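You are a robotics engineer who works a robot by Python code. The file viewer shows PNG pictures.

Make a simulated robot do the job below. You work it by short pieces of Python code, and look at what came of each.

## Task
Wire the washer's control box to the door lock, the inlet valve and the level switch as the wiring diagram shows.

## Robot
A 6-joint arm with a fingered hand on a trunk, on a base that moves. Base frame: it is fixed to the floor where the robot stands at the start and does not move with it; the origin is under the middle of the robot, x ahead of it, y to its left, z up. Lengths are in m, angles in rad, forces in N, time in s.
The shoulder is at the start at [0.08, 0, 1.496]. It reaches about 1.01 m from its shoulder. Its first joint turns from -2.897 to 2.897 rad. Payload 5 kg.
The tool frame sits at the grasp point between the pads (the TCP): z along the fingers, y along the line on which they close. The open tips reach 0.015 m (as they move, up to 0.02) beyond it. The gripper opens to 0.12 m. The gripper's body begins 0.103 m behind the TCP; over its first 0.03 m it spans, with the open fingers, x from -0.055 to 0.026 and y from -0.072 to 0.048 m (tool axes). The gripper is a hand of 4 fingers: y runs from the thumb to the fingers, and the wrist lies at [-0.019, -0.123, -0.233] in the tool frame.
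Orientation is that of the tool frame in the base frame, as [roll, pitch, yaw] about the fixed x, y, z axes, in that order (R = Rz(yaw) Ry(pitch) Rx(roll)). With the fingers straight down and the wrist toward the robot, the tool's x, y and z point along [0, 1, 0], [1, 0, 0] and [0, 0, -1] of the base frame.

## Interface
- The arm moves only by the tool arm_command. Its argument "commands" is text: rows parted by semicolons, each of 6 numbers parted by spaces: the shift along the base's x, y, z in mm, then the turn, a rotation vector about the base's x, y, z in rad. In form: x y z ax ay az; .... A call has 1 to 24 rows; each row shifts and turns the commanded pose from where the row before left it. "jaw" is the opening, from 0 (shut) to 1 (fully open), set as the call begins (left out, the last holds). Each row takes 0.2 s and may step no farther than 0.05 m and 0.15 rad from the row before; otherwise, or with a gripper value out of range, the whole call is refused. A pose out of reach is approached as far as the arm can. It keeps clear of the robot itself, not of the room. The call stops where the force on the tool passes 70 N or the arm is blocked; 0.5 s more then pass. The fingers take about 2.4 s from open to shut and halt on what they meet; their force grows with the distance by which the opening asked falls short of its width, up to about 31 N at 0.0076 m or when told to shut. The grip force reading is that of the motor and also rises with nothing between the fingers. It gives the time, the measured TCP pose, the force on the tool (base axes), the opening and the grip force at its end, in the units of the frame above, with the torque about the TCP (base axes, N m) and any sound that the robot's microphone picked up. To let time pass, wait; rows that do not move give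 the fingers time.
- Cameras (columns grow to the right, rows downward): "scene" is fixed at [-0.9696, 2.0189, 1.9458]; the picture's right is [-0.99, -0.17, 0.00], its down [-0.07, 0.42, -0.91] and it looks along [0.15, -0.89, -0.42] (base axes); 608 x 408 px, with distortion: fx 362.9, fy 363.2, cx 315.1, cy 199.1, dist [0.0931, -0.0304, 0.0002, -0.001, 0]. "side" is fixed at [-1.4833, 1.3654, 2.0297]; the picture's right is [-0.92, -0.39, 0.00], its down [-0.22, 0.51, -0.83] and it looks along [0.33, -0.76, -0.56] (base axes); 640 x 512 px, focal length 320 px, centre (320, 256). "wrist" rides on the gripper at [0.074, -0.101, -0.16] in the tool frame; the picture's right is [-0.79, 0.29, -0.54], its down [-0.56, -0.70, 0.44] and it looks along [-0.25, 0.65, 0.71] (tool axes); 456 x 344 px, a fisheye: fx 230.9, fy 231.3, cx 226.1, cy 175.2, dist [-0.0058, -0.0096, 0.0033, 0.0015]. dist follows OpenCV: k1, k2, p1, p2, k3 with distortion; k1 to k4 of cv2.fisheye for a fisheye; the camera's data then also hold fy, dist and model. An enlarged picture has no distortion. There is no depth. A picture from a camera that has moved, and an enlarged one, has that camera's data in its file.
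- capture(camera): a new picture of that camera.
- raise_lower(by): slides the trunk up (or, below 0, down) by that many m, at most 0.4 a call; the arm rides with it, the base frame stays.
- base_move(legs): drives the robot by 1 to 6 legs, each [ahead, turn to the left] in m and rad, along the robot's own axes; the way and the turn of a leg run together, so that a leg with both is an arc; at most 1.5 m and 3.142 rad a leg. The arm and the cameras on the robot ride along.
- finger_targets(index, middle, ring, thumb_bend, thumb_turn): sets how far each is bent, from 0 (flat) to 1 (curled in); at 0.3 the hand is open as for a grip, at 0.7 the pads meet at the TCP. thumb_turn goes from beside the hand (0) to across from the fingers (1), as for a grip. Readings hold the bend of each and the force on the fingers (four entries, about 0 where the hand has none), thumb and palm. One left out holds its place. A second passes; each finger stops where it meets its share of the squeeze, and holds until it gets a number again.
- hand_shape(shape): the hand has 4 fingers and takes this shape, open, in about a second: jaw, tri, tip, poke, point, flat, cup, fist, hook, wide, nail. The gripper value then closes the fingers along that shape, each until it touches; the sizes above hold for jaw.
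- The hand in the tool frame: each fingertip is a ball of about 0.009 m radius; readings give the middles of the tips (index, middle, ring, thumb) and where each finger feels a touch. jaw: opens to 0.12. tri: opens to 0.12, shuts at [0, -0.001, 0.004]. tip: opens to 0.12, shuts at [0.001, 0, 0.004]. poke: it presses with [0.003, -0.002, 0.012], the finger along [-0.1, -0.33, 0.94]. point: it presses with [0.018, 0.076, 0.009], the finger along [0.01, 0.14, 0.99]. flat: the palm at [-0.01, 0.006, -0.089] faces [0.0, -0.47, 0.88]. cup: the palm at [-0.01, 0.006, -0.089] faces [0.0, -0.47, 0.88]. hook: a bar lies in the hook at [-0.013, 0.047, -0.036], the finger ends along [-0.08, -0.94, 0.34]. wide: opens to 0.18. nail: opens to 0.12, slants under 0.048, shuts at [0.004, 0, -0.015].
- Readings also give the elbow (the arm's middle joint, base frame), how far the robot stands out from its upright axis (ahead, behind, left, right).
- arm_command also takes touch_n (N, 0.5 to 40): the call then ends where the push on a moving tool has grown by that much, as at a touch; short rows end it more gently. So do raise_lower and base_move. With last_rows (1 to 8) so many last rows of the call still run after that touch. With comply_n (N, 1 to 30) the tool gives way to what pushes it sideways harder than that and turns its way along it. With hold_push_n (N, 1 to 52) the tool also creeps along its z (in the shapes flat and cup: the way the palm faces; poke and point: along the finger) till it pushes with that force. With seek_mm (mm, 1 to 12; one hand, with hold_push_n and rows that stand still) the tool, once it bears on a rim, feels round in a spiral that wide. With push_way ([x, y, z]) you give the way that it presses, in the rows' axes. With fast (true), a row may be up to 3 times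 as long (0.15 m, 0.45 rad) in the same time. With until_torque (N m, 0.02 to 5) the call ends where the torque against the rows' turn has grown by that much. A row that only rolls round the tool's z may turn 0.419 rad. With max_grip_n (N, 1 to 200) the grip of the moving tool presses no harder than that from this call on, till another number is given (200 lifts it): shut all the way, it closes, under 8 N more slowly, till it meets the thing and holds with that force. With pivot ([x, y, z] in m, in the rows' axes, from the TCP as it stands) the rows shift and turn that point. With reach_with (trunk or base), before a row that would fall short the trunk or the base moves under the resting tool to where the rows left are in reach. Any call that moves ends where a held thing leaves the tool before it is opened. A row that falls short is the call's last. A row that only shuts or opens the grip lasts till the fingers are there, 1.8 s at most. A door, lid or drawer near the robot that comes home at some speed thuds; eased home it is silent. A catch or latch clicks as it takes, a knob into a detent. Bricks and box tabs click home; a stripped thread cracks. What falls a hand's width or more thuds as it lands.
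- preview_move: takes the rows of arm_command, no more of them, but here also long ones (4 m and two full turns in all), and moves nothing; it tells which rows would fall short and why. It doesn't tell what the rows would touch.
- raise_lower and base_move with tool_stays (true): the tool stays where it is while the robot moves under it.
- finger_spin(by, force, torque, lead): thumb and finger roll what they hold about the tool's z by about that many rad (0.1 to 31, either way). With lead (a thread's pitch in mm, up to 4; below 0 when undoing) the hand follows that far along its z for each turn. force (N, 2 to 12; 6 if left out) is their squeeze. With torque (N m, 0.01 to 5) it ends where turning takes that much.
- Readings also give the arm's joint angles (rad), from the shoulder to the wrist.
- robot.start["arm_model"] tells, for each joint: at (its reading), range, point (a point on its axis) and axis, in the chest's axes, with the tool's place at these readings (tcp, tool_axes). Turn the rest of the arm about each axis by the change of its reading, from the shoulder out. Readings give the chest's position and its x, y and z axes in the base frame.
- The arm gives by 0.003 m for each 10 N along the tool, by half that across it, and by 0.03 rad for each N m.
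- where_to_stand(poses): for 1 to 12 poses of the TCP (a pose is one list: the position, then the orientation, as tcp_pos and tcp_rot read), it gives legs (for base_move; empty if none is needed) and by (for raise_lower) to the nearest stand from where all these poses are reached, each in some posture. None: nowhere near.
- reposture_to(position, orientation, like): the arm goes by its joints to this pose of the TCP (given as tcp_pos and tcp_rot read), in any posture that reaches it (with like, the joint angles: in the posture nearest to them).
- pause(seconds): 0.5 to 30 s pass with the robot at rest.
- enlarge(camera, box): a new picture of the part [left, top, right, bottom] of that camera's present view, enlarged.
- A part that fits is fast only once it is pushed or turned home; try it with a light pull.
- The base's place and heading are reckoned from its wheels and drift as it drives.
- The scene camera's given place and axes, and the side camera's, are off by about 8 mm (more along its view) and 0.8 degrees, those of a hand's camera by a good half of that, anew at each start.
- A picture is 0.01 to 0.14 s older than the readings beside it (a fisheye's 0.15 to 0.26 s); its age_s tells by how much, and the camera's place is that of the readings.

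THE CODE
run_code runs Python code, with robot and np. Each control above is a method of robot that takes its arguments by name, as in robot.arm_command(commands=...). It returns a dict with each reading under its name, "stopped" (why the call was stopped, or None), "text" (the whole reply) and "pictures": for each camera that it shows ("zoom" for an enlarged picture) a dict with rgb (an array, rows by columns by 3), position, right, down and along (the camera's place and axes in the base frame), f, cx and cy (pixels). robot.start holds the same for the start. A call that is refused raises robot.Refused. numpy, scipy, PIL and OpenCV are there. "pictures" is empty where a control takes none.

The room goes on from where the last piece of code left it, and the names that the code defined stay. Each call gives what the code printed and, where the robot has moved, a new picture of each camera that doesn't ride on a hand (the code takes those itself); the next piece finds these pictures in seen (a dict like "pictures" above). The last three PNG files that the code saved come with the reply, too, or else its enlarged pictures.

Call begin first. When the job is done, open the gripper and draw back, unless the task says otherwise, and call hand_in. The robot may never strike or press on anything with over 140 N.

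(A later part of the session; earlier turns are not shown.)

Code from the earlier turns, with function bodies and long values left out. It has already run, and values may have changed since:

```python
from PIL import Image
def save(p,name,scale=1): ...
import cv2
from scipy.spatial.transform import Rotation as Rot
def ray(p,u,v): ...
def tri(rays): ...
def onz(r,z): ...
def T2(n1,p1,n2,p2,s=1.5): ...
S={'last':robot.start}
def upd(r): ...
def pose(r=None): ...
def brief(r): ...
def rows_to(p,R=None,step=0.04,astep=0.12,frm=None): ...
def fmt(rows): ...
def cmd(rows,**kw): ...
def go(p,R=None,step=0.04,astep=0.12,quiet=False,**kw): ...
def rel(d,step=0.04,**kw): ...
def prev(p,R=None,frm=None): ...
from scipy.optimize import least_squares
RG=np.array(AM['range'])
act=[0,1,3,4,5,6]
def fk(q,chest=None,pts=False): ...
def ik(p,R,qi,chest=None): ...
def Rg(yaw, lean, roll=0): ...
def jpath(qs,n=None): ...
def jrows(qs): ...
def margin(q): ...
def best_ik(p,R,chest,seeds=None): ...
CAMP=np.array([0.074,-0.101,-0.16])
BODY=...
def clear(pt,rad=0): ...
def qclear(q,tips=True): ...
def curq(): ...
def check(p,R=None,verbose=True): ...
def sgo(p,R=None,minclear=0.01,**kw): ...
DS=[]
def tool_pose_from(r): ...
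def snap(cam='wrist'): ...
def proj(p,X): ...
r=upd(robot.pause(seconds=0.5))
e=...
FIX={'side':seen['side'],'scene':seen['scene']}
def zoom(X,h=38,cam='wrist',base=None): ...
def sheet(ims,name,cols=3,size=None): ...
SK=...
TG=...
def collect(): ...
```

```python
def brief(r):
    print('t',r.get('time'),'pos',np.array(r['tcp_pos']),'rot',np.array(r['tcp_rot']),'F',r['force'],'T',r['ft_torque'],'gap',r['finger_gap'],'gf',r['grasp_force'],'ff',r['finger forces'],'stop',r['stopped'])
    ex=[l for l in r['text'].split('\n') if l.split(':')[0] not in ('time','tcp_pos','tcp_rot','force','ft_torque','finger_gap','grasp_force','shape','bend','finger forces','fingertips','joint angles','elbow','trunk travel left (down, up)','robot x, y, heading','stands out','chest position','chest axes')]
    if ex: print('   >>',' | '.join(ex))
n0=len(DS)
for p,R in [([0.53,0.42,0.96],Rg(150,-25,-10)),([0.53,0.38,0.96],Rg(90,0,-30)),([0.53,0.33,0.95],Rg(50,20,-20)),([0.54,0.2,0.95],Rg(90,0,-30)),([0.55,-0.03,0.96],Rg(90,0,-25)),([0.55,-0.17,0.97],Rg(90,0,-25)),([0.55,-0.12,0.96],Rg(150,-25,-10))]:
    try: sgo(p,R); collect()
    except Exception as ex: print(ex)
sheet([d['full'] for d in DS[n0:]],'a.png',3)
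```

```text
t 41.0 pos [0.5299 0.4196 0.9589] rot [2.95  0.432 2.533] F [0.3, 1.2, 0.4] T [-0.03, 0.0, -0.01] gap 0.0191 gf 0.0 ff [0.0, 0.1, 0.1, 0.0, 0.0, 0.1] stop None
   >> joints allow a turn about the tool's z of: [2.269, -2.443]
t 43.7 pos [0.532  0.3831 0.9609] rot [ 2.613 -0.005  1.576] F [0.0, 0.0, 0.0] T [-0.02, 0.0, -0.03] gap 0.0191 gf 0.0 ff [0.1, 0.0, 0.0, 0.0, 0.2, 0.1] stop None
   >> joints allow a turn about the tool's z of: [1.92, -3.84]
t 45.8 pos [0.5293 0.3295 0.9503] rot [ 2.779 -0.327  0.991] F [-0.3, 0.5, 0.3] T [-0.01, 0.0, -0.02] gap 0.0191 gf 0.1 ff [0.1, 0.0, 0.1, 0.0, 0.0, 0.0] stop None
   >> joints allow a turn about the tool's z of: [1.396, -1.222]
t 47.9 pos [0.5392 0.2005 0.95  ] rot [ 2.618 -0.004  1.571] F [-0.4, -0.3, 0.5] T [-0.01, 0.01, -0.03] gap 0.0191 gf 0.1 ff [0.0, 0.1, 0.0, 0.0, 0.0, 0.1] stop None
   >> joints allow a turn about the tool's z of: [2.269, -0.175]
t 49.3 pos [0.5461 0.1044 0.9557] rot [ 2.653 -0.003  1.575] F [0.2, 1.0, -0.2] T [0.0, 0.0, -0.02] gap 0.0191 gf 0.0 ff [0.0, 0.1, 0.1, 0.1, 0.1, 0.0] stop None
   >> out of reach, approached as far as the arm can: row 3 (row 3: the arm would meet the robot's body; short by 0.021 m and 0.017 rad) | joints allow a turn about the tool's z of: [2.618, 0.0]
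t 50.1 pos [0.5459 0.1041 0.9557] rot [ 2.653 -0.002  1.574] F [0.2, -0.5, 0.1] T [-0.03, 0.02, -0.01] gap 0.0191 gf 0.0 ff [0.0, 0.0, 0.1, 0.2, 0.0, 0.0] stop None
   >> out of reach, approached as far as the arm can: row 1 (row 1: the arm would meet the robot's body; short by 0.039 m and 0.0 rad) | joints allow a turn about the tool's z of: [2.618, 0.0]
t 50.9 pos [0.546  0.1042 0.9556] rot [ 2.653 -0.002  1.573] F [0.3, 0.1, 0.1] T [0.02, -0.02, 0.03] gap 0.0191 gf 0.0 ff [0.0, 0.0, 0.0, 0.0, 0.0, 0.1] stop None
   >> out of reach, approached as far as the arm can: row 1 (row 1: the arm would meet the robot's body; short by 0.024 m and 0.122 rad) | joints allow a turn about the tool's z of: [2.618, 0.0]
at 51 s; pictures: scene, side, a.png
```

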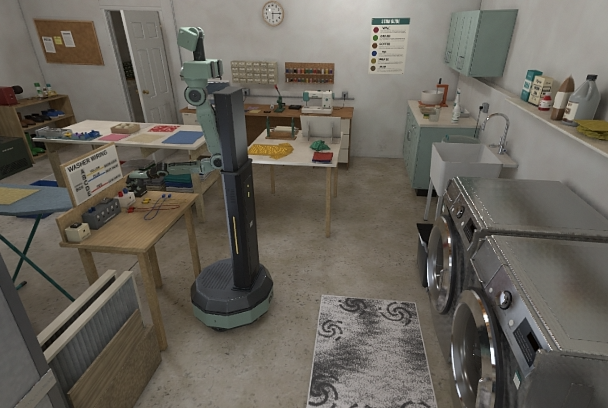

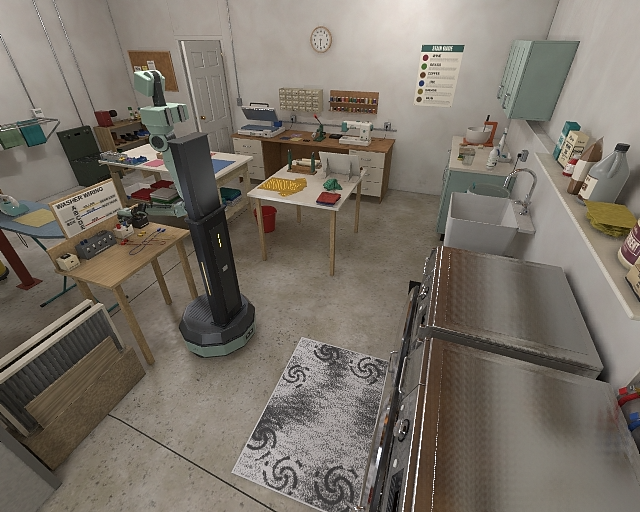

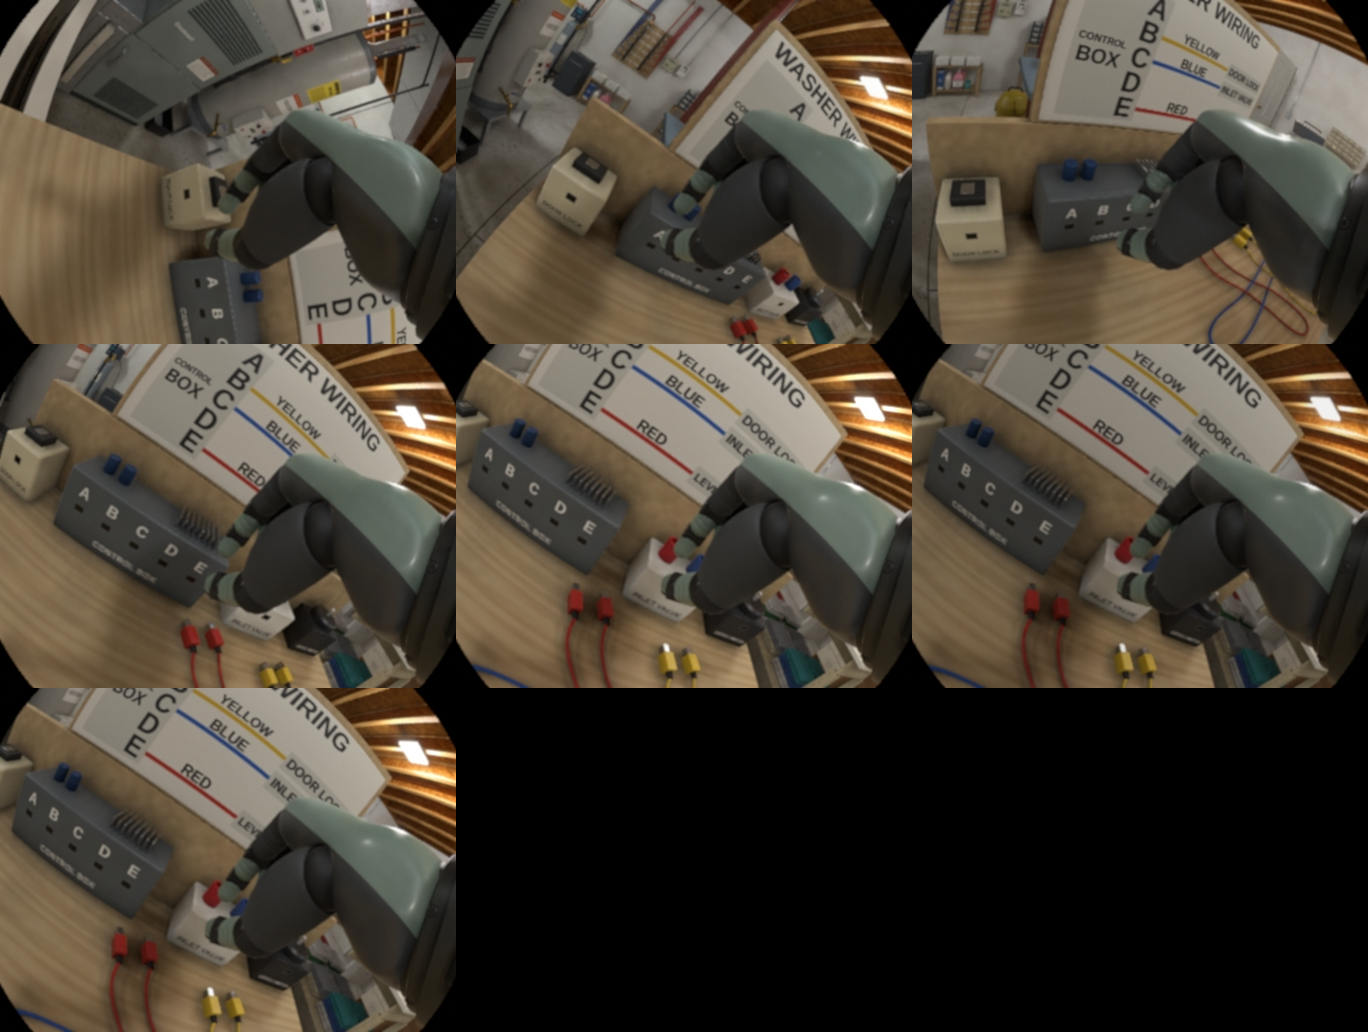

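```python
print(S['last']['elbow'],S['last']['joint angles'])
DS=DS[:-2]
def sgo(p,R=None,minclear=0.01,**kw):
    me,mm,mc,q=check(p,R,False)
    if me>2e-3 or mc<minclear: raise Exception('unsafe %.4f %.2f %.3f %s'%(me,mm,mc,q))
    t=robot.preview_move(commands=fmt(rows_to(p,R,0.06,0.2)))['text']
    if not t.startswith('every row'): raise Exception(t)
    return go(p,R,**kw)
n0=len(DS)
for p,R in [([0.55,0.1,1.0],Rg(90,0,-10)),([0.56,-0.06,1.0],Rg(90,0,-8)),([0.57,-0.2,0.97],Rg(90,0,-15)),([0.57,-0.12,0.99],Rg(150,-20,-5)),([0.56,-0.02,0.97],Rg(170,-30,0)),([0.57,-0.18,0.94],Rg(150,-35,-5))]:
    try: sgo(p,R); collect()
    except Exception as ex: print(ex)
sheet([d['full'] for d in DS[n0:]],'a.png',3)
```

```text
[0.0072, -0.0258, 1.1507] [-0.33, -0.286, 0.0, 1.834, -0.627, -0.522, 0.705]
t 52.4 pos [0.5505 0.1009 0.9993] rot [2.965 0.003 1.572] F [0.6, -0.4, 0.5] T [-0.02, 0.06, 0.01] gap 0.0191 gf 0.0 ff [0.0, 0.1, 0.0, 0.0, 0.1, 0.0] stop None
   >> joints allow a turn about the tool's z of: [1.571, -2.094]
t 54.4 pos [ 0.5554 -0.0613  0.9987] rot [2.999 0.002 1.572] F [-0.3, 0.3, -0.1] T [-0.02, -0.03, 0.0] gap 0.0191 gf 0.0 ff [0.1, 0.0, 0.1, 0.0, 0.0, 0.0] stop None
   >> joints allow a turn about the tool's z of: [1.92, -1.745]
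t 56.3 pos [ 0.5734 -0.1994  0.9708] rot [ 2.88  -0.005  1.572] F [-0.6, 0.2, 0.4] T [0.02, -0.03, 0.0] gap 0.0191 gf 0.0 ff [0.0, 0.1, 0.0, 0.0, 0.1, 0.0] stop None
   >> joints allow a turn about the tool's z of: [2.618, -2.094]
t 59.1 pos [ 0.5675 -0.118   0.9917] rot [3.052 0.352 2.586] F [-1.0, 0.0, 0.3] T [0.0, -0.01, -0.01] gap 0.0191 gf 0.0 ff [0.1, 0.1, 0.0, 0.1, 0.1, 0.0] stop None
   >> joints allow a turn about the tool's z of: [3.491, -1.047]
t 60.9 pos [ 0.5604 -0.0202  0.969 ] rot [3.141 0.52  2.97 ] F [-0.1, -0.7, -0.1] T [-0.04, -0.04, 0.02] gap 0.0191 gf 0.1 ff [0.0, 0.1, 0.1, 0.0, 0.0, 0.0] stop None
   >> joints allow a turn about the tool's z of: [1.222, -1.571]
t 62.9 pos [ 0.571  -0.1792  0.9397] rot [3.032 0.606 2.554] F [0.3, -0.4, 0.8] T [-0.04, -0.03, 0.03] gap 0.0191 gf 0.1 ff [0.0, 0.0, 0.0, 0.0, 0.0, 0.0] stop None
   >> joints allow a turn about the tool's z of: [1.222, -1.571]
at 63 s; pictures: scene, side, a.png
```

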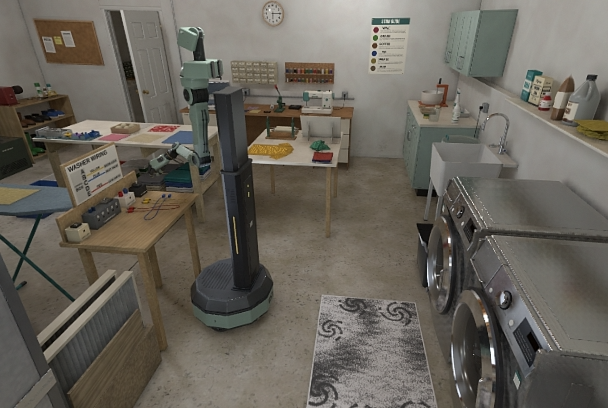

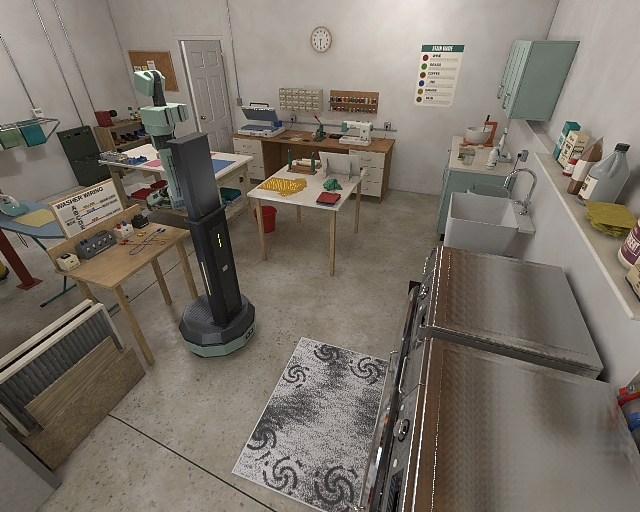

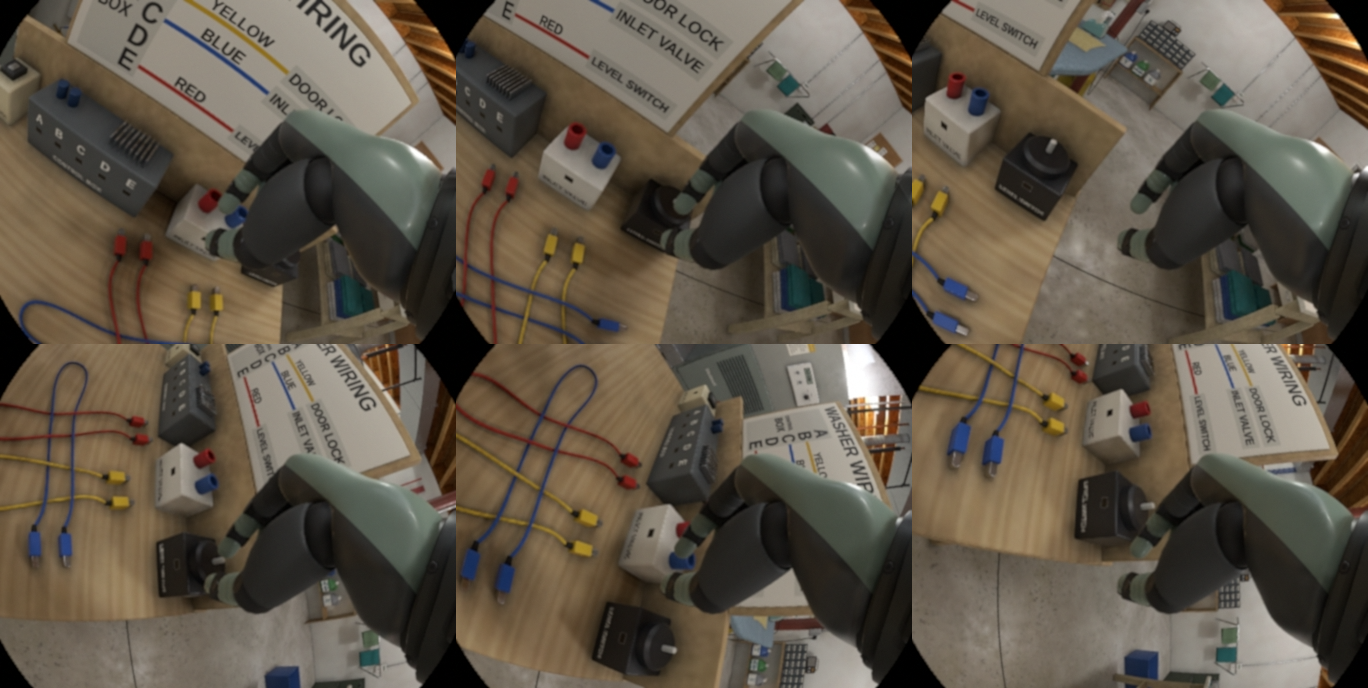

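```python
from PIL import ImageDraw
def rect(p,C,eu,ev,hu,hv,s):
    us=(np.arange(int(2*hu*s))+0.5)/s-hu; vs=(np.arange(int(2*hv*s))+0.5)/s-hv
    U,V=np.meshgrid(us,vs)
    X=np.array(C)+(U.reshape(-1,1)*np.array(eu)+V.reshape(-1,1)*np.array(ev))/1000
    uv=proj(p,X).reshape(U.shape+(2,)).astype(np.float32)
    return cv2.remap(p['rgb'],uv[...,0]+PO,uv[...,1]+PO,cv2.INTER_CUBIC,borderValue=(255,0,255))
PO=-0.5
ZK={'door':'door','A':'AB','B':'AB','C':'CD','D':'CD','E':'E','valve':'valve','level':'level'}
def lab(im,t):
    im=Image.fromarray(im); ImageDraw.Draw(im).text((2,2),t,fill=(255,255,0)); return np.array(im)
ims=[]
for k in SK:
    for i,d in enumerate(DS):
        if ZK[k] in d['z']:
            z=d['z'][ZK[k]]; v=np.array(SK[k])-z['position']; v/=np.linalg.norm(v)
            if v[0]<0.3: continue
            im=rect(z,SK[k],[0,-1,0],[0,0,-1],22,22,2.5)
            im=(255*(im/255.)**0.6).astype(np.uint8)
            ims.append(lab(im,'%s %d'%(k,i)))
sheet(ims,'a.png',13); print(len(ims))
```

```text
112
at 63 s; pictures: a.png
```

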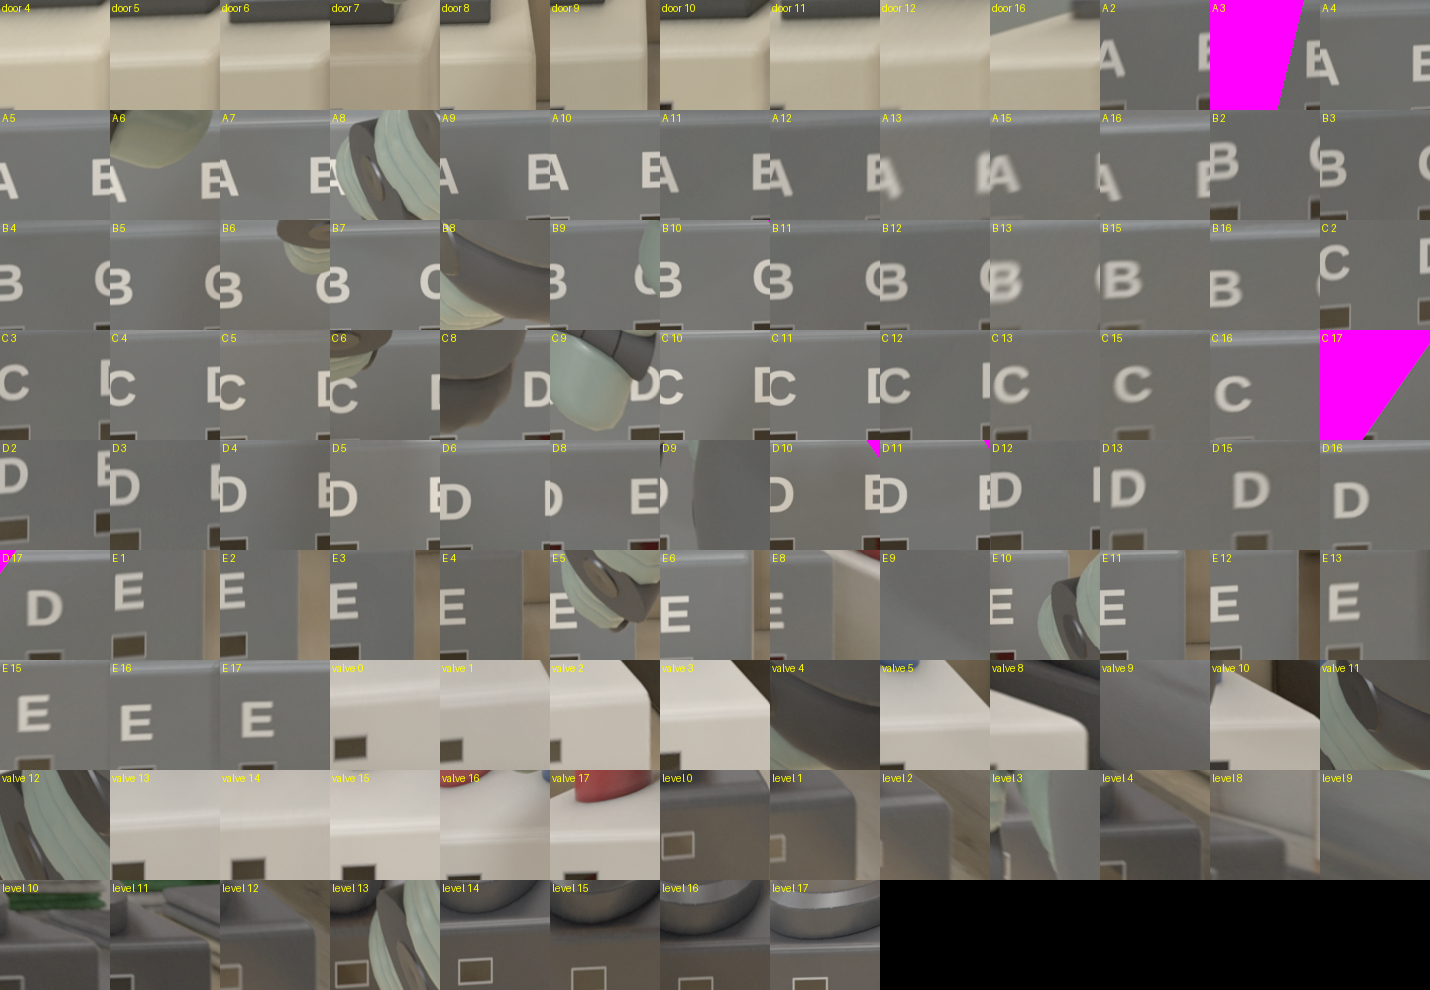

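```python
for k in SK: SK[k]=np.array(SK[k])+[-0.005,0.02,-0.021]
def patches(hu=14,hv=12,s=4):
    out=[]
    for k in SK:
        for i,d in enumerate(DS):
            if ZK[k] in d['z']:
                z=d['z'][ZK[k]]; v=np.array(SK[k])-z['position']; v/=np.linalg.norm(v)
                if v[0]<0.3: continue
                out.append((k,i,rect(z,SK[k],[0,-1,0],[0,0,-1],hu,hv,s)))
    return out
PS=patches()
sheet([lab((255*(im/255.)**0.6).astype(np.uint8),'%s %d'%(k,i)) for k,i,im in PS],'a.png',12)
```

```text
at 63 s; pictures: a.png
```

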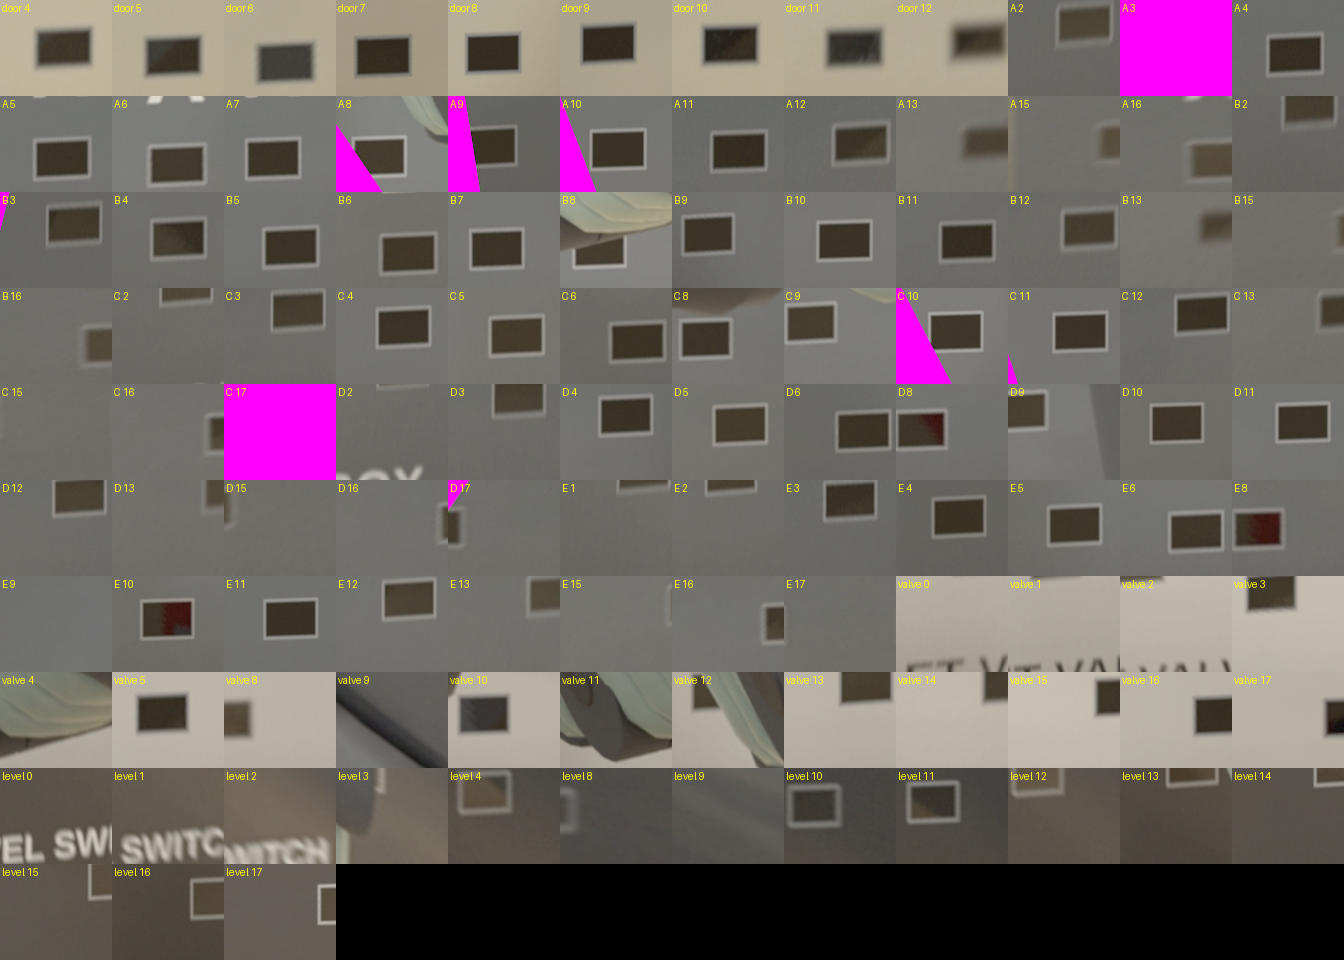

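```python
def gray(im): return cv2.cvtColor(im,cv2.COLOR_RGB2GRAY).astype(np.float32)
def templ(kind,s=4,w=12.4,h=8.5,rim=0.7):
    ss=s*4; W=int(20*ss);H=int(16*ss)
    u=np.abs((np.arange(W)+.5)/ss-10)[None];v=np.abs((np.arange(H)+.5)/ss-8)[:,None]
    bg,ri,ins={'l':(170,120,25),'g':(75,130,30),'d':(40,110,32)}[kind]
    T=np.full((H,W),bg,np.float32);T[(u<w/2+rim)&(v<h/2+rim)]=ri;T[(u<w/2)&(v<h/2)]=ins
    return cv2.GaussianBlur(cv2.resize(T,(W//4,H//4),interpolation=cv2.INTER_AREA),(0,0),1.2)
KIND={'door':'l','valve':'l','level':'d'}
def findsock(z,k,C,hu=26,hv=24,s=4,n=np.array([1.,0,0])):
    eu=np.cross(n,[0,0,1.]); ev=np.array([0,0,-1.])
    im=rect(z,C,eu,ev,hu,hv,s); T=templ(KIND.get(k,'g'),s)
    M=cv2.matchTemplate(gray(im),T,cv2.TM_CCOEFF_NORMED)
    bad=((im[...,0]>200)&(im[...,1]<60)&(im[...,2]>200)).astype(np.float32)
    M[cv2.matchTemplate(bad,np.ones_like(T),cv2.TM_CCORR)>0.5]=-1
    j,i=np.unravel_index(M.argmax(),M.shape); sc=M[j,i]
    if not(0<i<M.shape[1]-1 and 0<j<M.shape[0]-1): return None,0,im
    di=0.5*(M[j,i-1]-M[j,i+1])/(M[j,i-1]-2*M[j,i]+M[j,i+1]); dj=0.5*(M[j-1,i]-M[j+1,i])/(M[j-1,i]-2*M[j,i]+M[j+1,i])
    X=np.array(C)+(((i+di+T.shape[1]/2)/s-hu)*eu+((j+dj+T.shape[0]/2)/s-hv)*ev)/1000
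    return X,sc,im
def camframe(z): return np.array(z['position']),np.stack([z['right'],z['down'],z['along']],1)
CAL=np.zeros(6)
def fixcam(z,cal=None):
    cal=CAL if cal is None else cal
    o,Rc=camframe(z); Rc2=Rc@Rot.from_rotvec(cal[3:6]).as_matrix(); o2=o+Rc@cal[:3]
    q=dict(z); q['position']=o2;q['right'],q['down'],q['along']=Rc2.T; return q
def detect(hu,hv,thr=0.7,n=np.array([1.,0,0])):
    OB=[]
    for k in SK:
        for i,d in enumerate(DS):
            if ZK[k] in d['z']:
                z=fixcam(d['z'][ZK[k]]); v=np.array(SK[k])-z['position']; v/=np.linalg.norm(v)
                if v[0]<0.3: continue
                X,sc,im=findsock(z,k,SK[k],hu,hv,n=n)
                if sc>thr: OB.append((k,i,proj(z,X)[0],sc))
    return OB
def ba(OB):
    global CAL
    ks=list(SK)
    def f(x):
        res=[]
        for k,i,uv,sc in OB:
            z=fixcam(DS[i]['z'][ZK[k]],x[:6]); o,d=ray(z,*uv); X=x[6+3*ks.index(k):9+3*ks.index(k)]
            res.append(np.cross(X-o,d)*1000)
        return np.r_[np.ravel(res),x[:3]/0.005*0.3,x[3:6]/0.008*0.3]
    s=least_squares(f,np.r_[CAL,np.ravel([SK[k] for k in ks])],loss='soft_l1',f_scale=0.5,x_scale=0.001)
    CAL=s.x[:6]
    for j,k in enumerate(ks): SK[k]=s.x[6+3*j:9+3*j]
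    e=np.linalg.norm(s.fun[:-6].reshape(-1,3),axis=1); return e
OB=detect(26,26); e=ba(OB); print(len(OB),np.median(e),CAL); 
for k in SK: print(k,SK[k])
nv=np.cross([0,0,1.],SK['level']-SK['door']); nv/=np.linalg.norm(nv); print(nv)
OB=detect(15,13,0.75,nv); e=ba(OB); print(len(OB),np.median(e),CAL)
for k in SK: print(k,SK[k],[(o[1],round(x,1)) for o,x in zip(OB,e.tolist()) if o[0]==k])
```

```text
83 0.4728893588482219 [ 0.0019  0.0014 -0.0027  0.005   0.0008 -0.0017]
door [0.5919 0.4822 0.8712]
A [0.598  0.3611 0.871 ]
B [0.5999 0.3191 0.871 ]
C [0.602  0.277  0.8709]
D [0.604  0.2349 0.8711]
E [0.6057 0.1929 0.8713]
valve [0.6119 0.0573 0.8722]
level [ 0.6188 -0.0923  0.8724]
[ 0.9989  0.0468 -0.    ]
94 0.5497828714457993 [ 0.0022  0.0008 -0.0027  0.0037 -0.0002 -0.003 ]
door [0.5918 0.4822 0.8711] [(4, 0.3), (5, 0.3), (6, 0.5), (7, 1.4), (8, 0.3), (9, 0.3), (10, 1.4), (11, 0.1), (12, 1.6)]
A [0.5979 0.3612 0.8709] [(2, 0.4), (4, 0.2), (5, 0.1), (6, 0.4), (7, 1.6), (11, 0.7), (12, 1.0), (13, 0.8), (15, 1.4), (16, 1.0)]
B [0.5998 0.3191 0.8711] [(2, 0.5), (3, 0.3), (4, 0.1), (5, 0.1), (6, 0.4), (7, 1.6), (8, 0.2), (9, 0.4), (10, 0.9), (11, 0.7), (12, 1.0), (13, 0.7), (15, 1.3), (16, 1.0)]
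C [0.6019 0.2771 0.871 ] [(2, 0.6), (3, 0.3), (4, 0.1), (5, 0.2), (6, 0.1), (8, 0.3), (9, 0.5), (11, 0.9), (12, 0.7), (13, 0.6), (15, 1.4), (16, 0.7)]
D [0.6039 0.235  0.8713] [(2, 0.5), (3, 0.4), (4, 0.2), (5, 0.1), (6, 0.2), (8, 0.1), (9, 0.7), (10, 0.8), (11, 1.0), (12, 0.5), (13, 0.6), (15, 1.2), (16, 0.8), (17, 0.3)]
E [0.6056 0.1929 0.8716] [(1, 1.0), (2, 0.5), (3, 0.5), (4, 0.1), (5, 0.2), (6, 0.3), (8, 0.4), (10, 0.8), (11, 0.9), (12, 0.4), (13, 0.4), (15, 1.1), (16, 0.9), (17, 0.2)]
valve [0.6119 0.0573 0.8723] [(0, 0.2), (1, 0.9), (2, 0.9), (3, 0.5), (5, 0.1), (8, 0.6), (10, 0.9), (13, 0.4), (14, 1.0), (15, 0.9), (16, 1.1), (17, 0.3)]
level [ 0.6189 -0.0919  0.8727] [(0, 0.3), (4, 0.4), (10, 1.2), (11, 0.6), (12, 0.7), (14, 1.0), (15, 0.8), (16, 1.4), (17, 0.9)]
at 63 s; pictures: none, as the robot has not moved
```

```python
ims=[]
for k,ids in [('red',[1,2,4,6,11]),('yel',[0,1,11,13,17]),('blue',[0,13,14,15,17])]:
    for i in ids:
        if k in DS[i]['z']: ims.append(lab(DS[i]['z'][k]['rgb'].copy(),'%s %d'%(k,i)))
sheet(ims,'a.png',4,380)
```

```text
at 63 s; pictures: a.png
```

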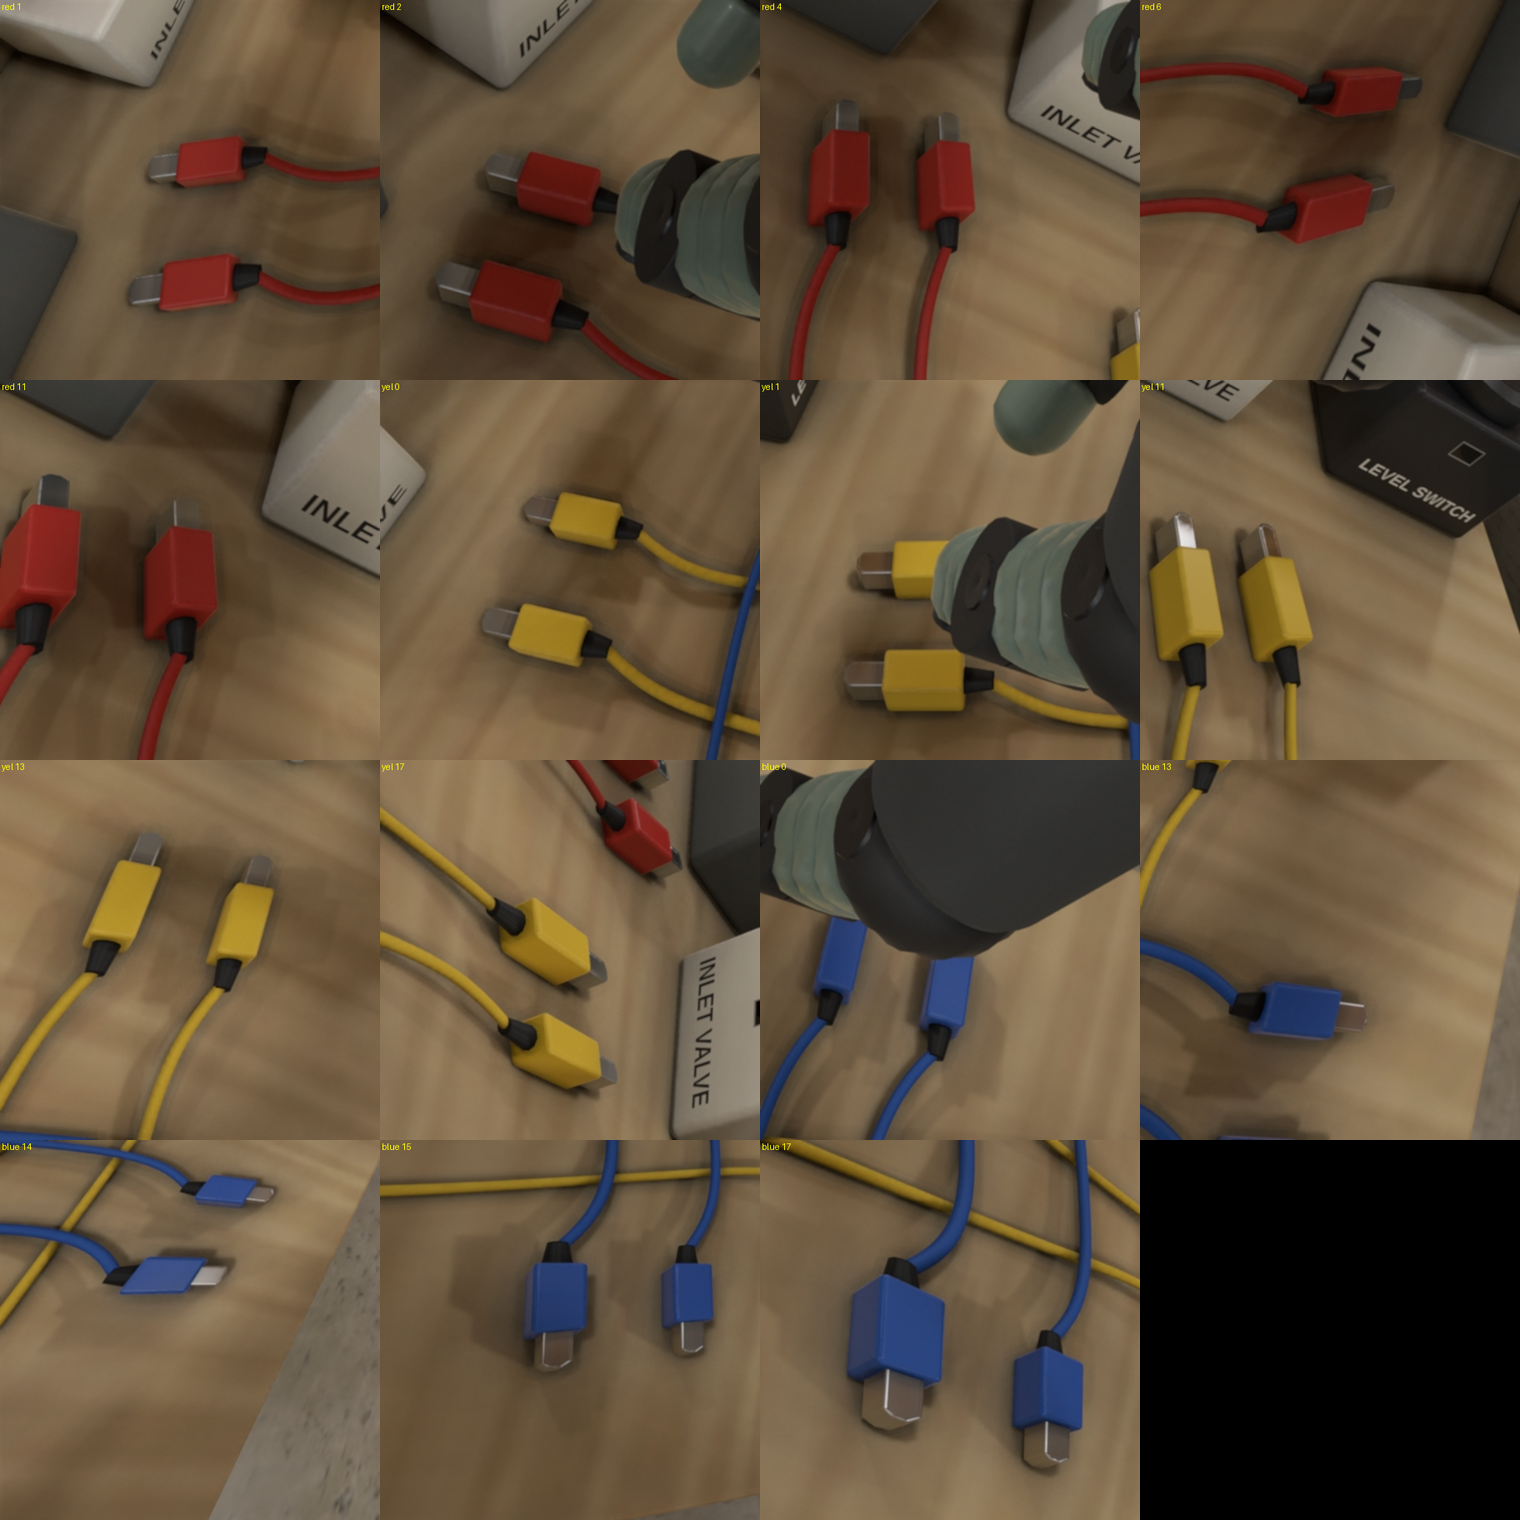

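```python
from scipy.spatial import ConvexHull
from scipy import ndimage as ndi
def cscore(rgb,col):
    f=cv2.GaussianBlur(rgb.astype(np.float32),(0,0),0.8); R_,G_,B_=f[...,0],f[...,1],f[...,2]; s=R_+G_+B_+12
    if col=='r': return ((R_-1.0*G_-0.0*B_)/s-0.30)/0.1
    if col=='b': return ((B_-R_)/s-0.13)/0.1
    if col=='y': return np.minimum(((np.minimum(R_,G_*1.3)-B_)/s-0.365)/0.06,(G_/s-0.33)/0.03)
def cmask(rgb,col): return cscore(rgb,col)>0
SG=np.array([[a,b,c] for a in(-1,1) for b in(-1,1) for c in(-1,1)])
def boxpts(c,R,dim): return np.array(c)+(SG*np.array(dim)/2)@R.T
def hull_sd(P2,pts):
    h=ConvexHull(P2); return (pts@h.equations[:,:2].T+h.equations[:,2]).max(1)
def contour(z,col,c,maxd=0.02):
    m=cmask(z['rgb'],col); m=ndi.binary_opening(m,iterations=1); L,n=ndi.label(m)
    if n==0: return None
    uv=proj(z,c)[0]; sc=z['f']/np.dot(np.array(c)-z['position'],z['along'])
    dt=ndi.distance_transform_edt(m); best=None
    for l in range(1,n+1):
        mm=L==l
        if dt[mm].max()<0.0035*sc: continue
        cy,cx=ndi.center_of_mass(mm); d=np.hypot(cx-uv[0],cy-uv[1])/sc
        if d<maxd and (best is None or d<best[0]): best=(d,mm)
    if best is None: return None
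    mm=ndi.binary_fill_holes(best[1]); 
    up=cv2.resize(mm.astype(np.float32),None,fx=3,fy=3,interpolation=cv2.INTER_LINEAR)>0.5
    cs=cv2.findContours(up.astype(np.uint8),cv2.RETR_EXTERNAL,cv2.CHAIN_APPROX_NONE)[0]; cc=max(cs,key=len)[:,0]
    cc=(cc+0.5)/3
    return cc[::max(1,len(cc)//80)],sc
def Rp(yaw,pitch=0,roll=0): return Rot.from_euler('xyz',[roll,-pitch,yaw],degrees=True).as_matrix()
PL={'r1':[0.54,0.17,0.833,25],'r2':[0.555,0.13,0.833,25],'y1':[0.523,0.035,0.833,25],'y2':[0.535,-0.003,0.833,25],'b1':[0.462,-0.083,0.833,-75],'b2':[0.425,-0.095,0.833,-75]}
GK={'r':'red','y':'yel','b':'blue'}
def fitplug(zs,col,x0,dim0,freedim=True,free_rp=False,maxd=0.015):
    obs=[(z,contour(z,col,x0[:3],maxd)) for z in zs]; obs=[(z,c) for z,c in obs if c is not None]
    def f(x):
        R=Rp(x[3],*(x[7:9] if free_rp else (0,0))); B=boxpts(x[:3]/1000,R,(x[4:7] if freedim else np.array(dim0))/1000)
        return np.concatenate([hull_sd(proj(z,B),c[0])/c[1]*1000 for z,c in obs])
    s=least_squares(f,np.r_[np.array(x0[:3])*1000,x0[3],dim0,0,0],loss='cauchy',f_scale=0.7)
    return s.x,np.median(np.abs(s.fun)),len(obs)
for k in PL:
    zs=[fixcam(d['z'][GK[k[0]]]) for d in DS if GK[k[0]] in d['z']]
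    x,e,n=fitplug(zs,k[0],PL[k],[30,16,14]); PL[k]=list(x[:3]/1000)+[x[3]]
    x,e,n=fitplug(zs,k[0],PL[k],x[4:7],free_rp=True,maxd=0.004); PL[k]=list(x[:3]/1000)+[x[3]]
    print(k,x.round(1),round(e,2),n)
```

```text
r1 [550.6 161.8 830.9  23.5  23.9  13.1  16.1   0.7   1.3] 0.4 13
r2 [566.  125.1 831.   23.5  23.8  12.9  16.3   1.3   1.3] 0.4 13
Traceback (most recent call last):
  File "code20", line 43, in <module>
    x,e,n=fitplug(zs,k[0],PL[k],x[4:7],free_rp=True,maxd=0.004); PL[k]=list(x[:3]/1000)+[x[3]]
          ~~~~~~~^^^^^^^^^^^^^^^^^^^^^^^^^^^^^^^^^^^^^^^^^^^^^^
  File "code20", line 38, in fitplug
    s=least_squares(f,np.r_[np.array(x0[:3])*1000,x0[3],dim0,0,0],loss='cauchy',f_scale=0.7)
  File "code20", line 37, in f
    return np.concatenate([hull_sd(proj(z,B),c[0])/c[1]*1000 for z,c in obs])
           ~~~~~~~~~~~~~~^^^^^^^^^^^^^^^^^^^^^^^^^^^^^^^^^^^^^^^^^^^^^^^^^^^^
ValueError: need at least one array to concatenate
at 63 s; pictures: none, as the robot has not moved
```

```python
z=DS[13]['z']['yel']; print([z['rgb'][int(v*1.2),int(u*1.2)].tolist() for u,v in [(125,145),(110,170),(135,170),(240,160),(200,250),(30,30),(300,250)]])
z=DS[0]['z']['yel']; print([z['rgb'][int(v*1.2),int(u*1.2)].tolist() for u,v in [(205,130),(205,155),(170,270),(205,80),(200,200)]])
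def cscore(rgb,col):
    f=cv2.GaussianBlur(rgb.astype(np.float32),(0,0),0.8); R_,G_,B_=f[...,0],f[...,1],f[...,2]; s=R_+G_+B_+12
    if col=='r': return ((R_-G_)/s-0.30)/0.1
    if col=='b': return ((B_-R_)/s-0.13)/0.1
    if col=='y': return ((G_-B_)/s-0.215)/0.06
ims=[]
for i in [0,11,13,17]:
    z=DS[i]['z']['yel']; ims.append(np.repeat((cmask(z['rgb'],'y')*255).astype(np.uint8)[...,None],3,2))
sheet(ims,'a.png',4,300)
PL['y1']=[0.533,0.03,0.831,25];PL['y2']=[0.545,-0.008,0.831,25];PL['b1']=[0.47,-0.087,0.831,-70];PL['b2']=[0.433,-0.10,0.831,-70]
for k in PL:
    zs=[fixcam(d['z'][GK[k[0]]]) for d in DS if GK[k[0]] in d['z']]
    x,e,n=fitplug(zs,k[0],PL[k],[24,13,16]); PL[k]=list(x[:3]/1000)+[x[3]]
    x,e,n=fitplug(zs,k[0],PL[k],x[4:7],free_rp=True,maxd=0.004); PL[k]=list(x[:3]/1000)+[x[3]]
    print(k,x.round(1),round(e,2),n)
EDG=[(a,b) for a in range(8) for b in range(a) if np.abs(SG[a]-SG[b]).sum()==2]
def drawbox(im,z,c,R,dim,col,s):
    P2=proj(z,boxpts(c,R,dim))*s; d=ImageDraw.Draw(im)
    for a,b in EDG: d.line([tuple(P2[a]),tuple(P2[b])],fill=col,width=1)
def overlay(z,items,center,half=0.026,out=450):
    sc=z['f']/np.dot(np.array(center)-z['position'],z['along']); s=out/(2*half*sc)
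    im=Image.fromarray(z['rgb']); im=im.resize((int(im.width*s),int(im.height*s)),Image.BICUBIC); s=im.width/z['rgb'].shape[1]
    for c,R,dim,col in items: drawbox(im,z,c,R,dim,col,s)
    u,v=proj(z,center)[0]*s
    return np.array(im.crop((int(u-out/2),int(v-out/2),int(u+out/2),int(v+out/2))))
ims=[]
for k,i in [('y1',13),('y1',1),('b2',17),('b1',15),('r1',2),('r1',4)]:
    z=fixcam(DS[i]['z'][GK[k[0]]]); c=np.array(PL[k][:3]);R=Rp(PL[k][3])
    ims.append(overlay(z,[(c,R,[.024,.013,.016],(0,255,0)),(c+R@[0.018,0,0],R,[.012,.008,.012],(0,255,255))],c+R@[0.006,0,0]))
sheet(ims,'b.png',3)
```

```text
[[172, 139, 40], [181, 146, 45], [182, 147, 55], [181, 146, 43], [174, 142, 43], [144, 116, 82], [127, 103, 73]]
[[155, 121, 31], [142, 113, 33], [159, 126, 35], [89, 66, 42], [92, 70, 46]]
r1 [550.6 161.8 830.9  23.5  23.9  13.1  16.1   0.8   1.3] 0.4 13
r2 [566.  125.1 831.   23.5  23.8  12.9  16.3   1.3   1.3] 0.4 13
y1 [530.3  29.8 831.4  16.9  24.4  12.8  16.4   0.9   0.1] 0.41 11
y2 [542.3  -8.  831.5  17.2  24.4  13.   16.2   1.3  -0.4] 0.41 9
b1 [470.6 -85.1 834.1 -78.4  25.1  13.1  14.4  -3.7   1.2] 0.55 7
b2 [431.5 -92.7 835.  -78.8  25.1  12.9  14.6  -3.9  -2.8] 0.33 5
at 63 s; pictures: a.png, b.png
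```

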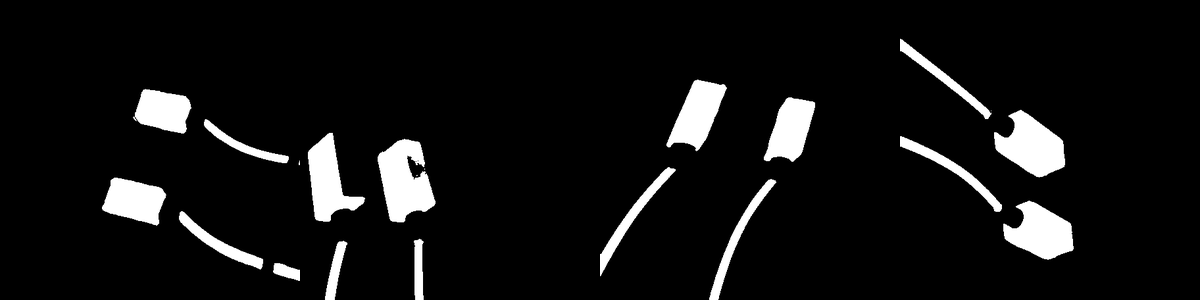

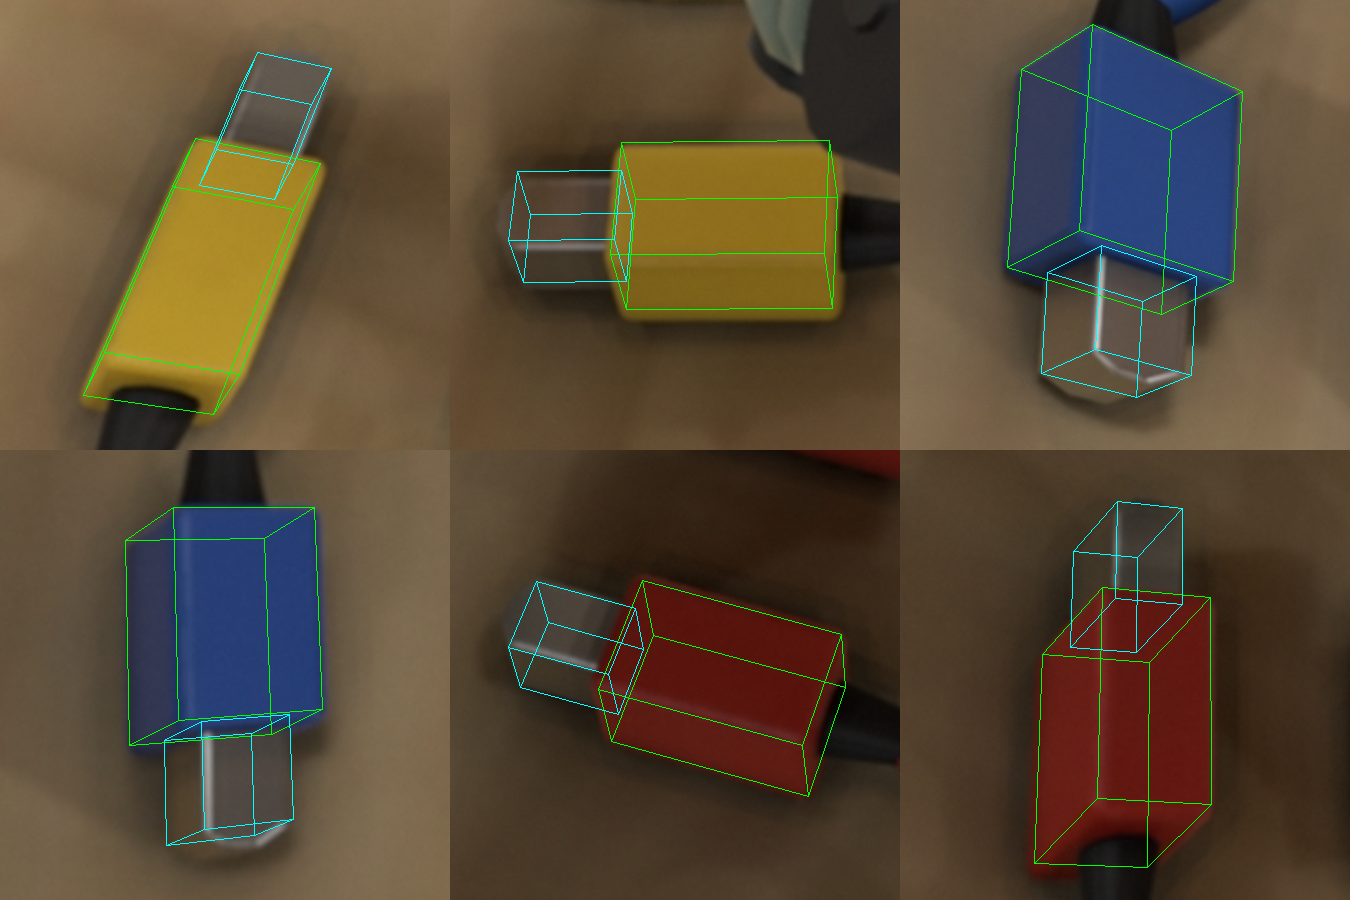

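```python
ims=[]
f=snap(); print(f['position'])
for k in ['b1','b2']:
    c=np.array(PL[k][:3])+Rp(PL[k][3])@[0.018,0,0]
    ims.append(zoom(c,16,base=f))
ims.append(zoom(SK['level'],16,base=f)); ims.append(zoom(SK['valve'],16,base=f))
ims=[(255*(i['rgb']/255.)**0.7).astype(np.uint8) for i in ims]
sheet(ims,'a.png',2)
ZT=0.823
def top(p,C,hu,hv,s,z=None): return rect(p,[C[0],C[1],ZT+0.003 if z is None else z],[0,-1,0],[-1,0,0],hu,hv,s)
sgo([0.55,0.0,1.02],Rg(170,-10,0)); upd(robot.pause(seconds=0.5))
f=snap(); save(f,'b.png',2)
z=zoom([0.43,0.05,0.826],75,base=f); Image.fromarray(top(fixcam(z),[0.43,0.05],150,130,3)).save('c.png')
```

```text
[ 0.3842 -0.1946  1.0186]
t 64.7 pos [0.5507 0.0012 1.0214] rot [-3.129  0.179  2.968] F [-1.4, 0.2, -0.1] T [-0.02, -0.03, 0.0] gap 0.0191 gf 0.0 ff [0.0, 0.0, 0.1, 0.0, 0.0, 0.0] stop None
   >> joints allow a turn about the tool's z of: [3.142, -0.349]
at 65 s; pictures: scene, side, a.png, b.png, c.png
```

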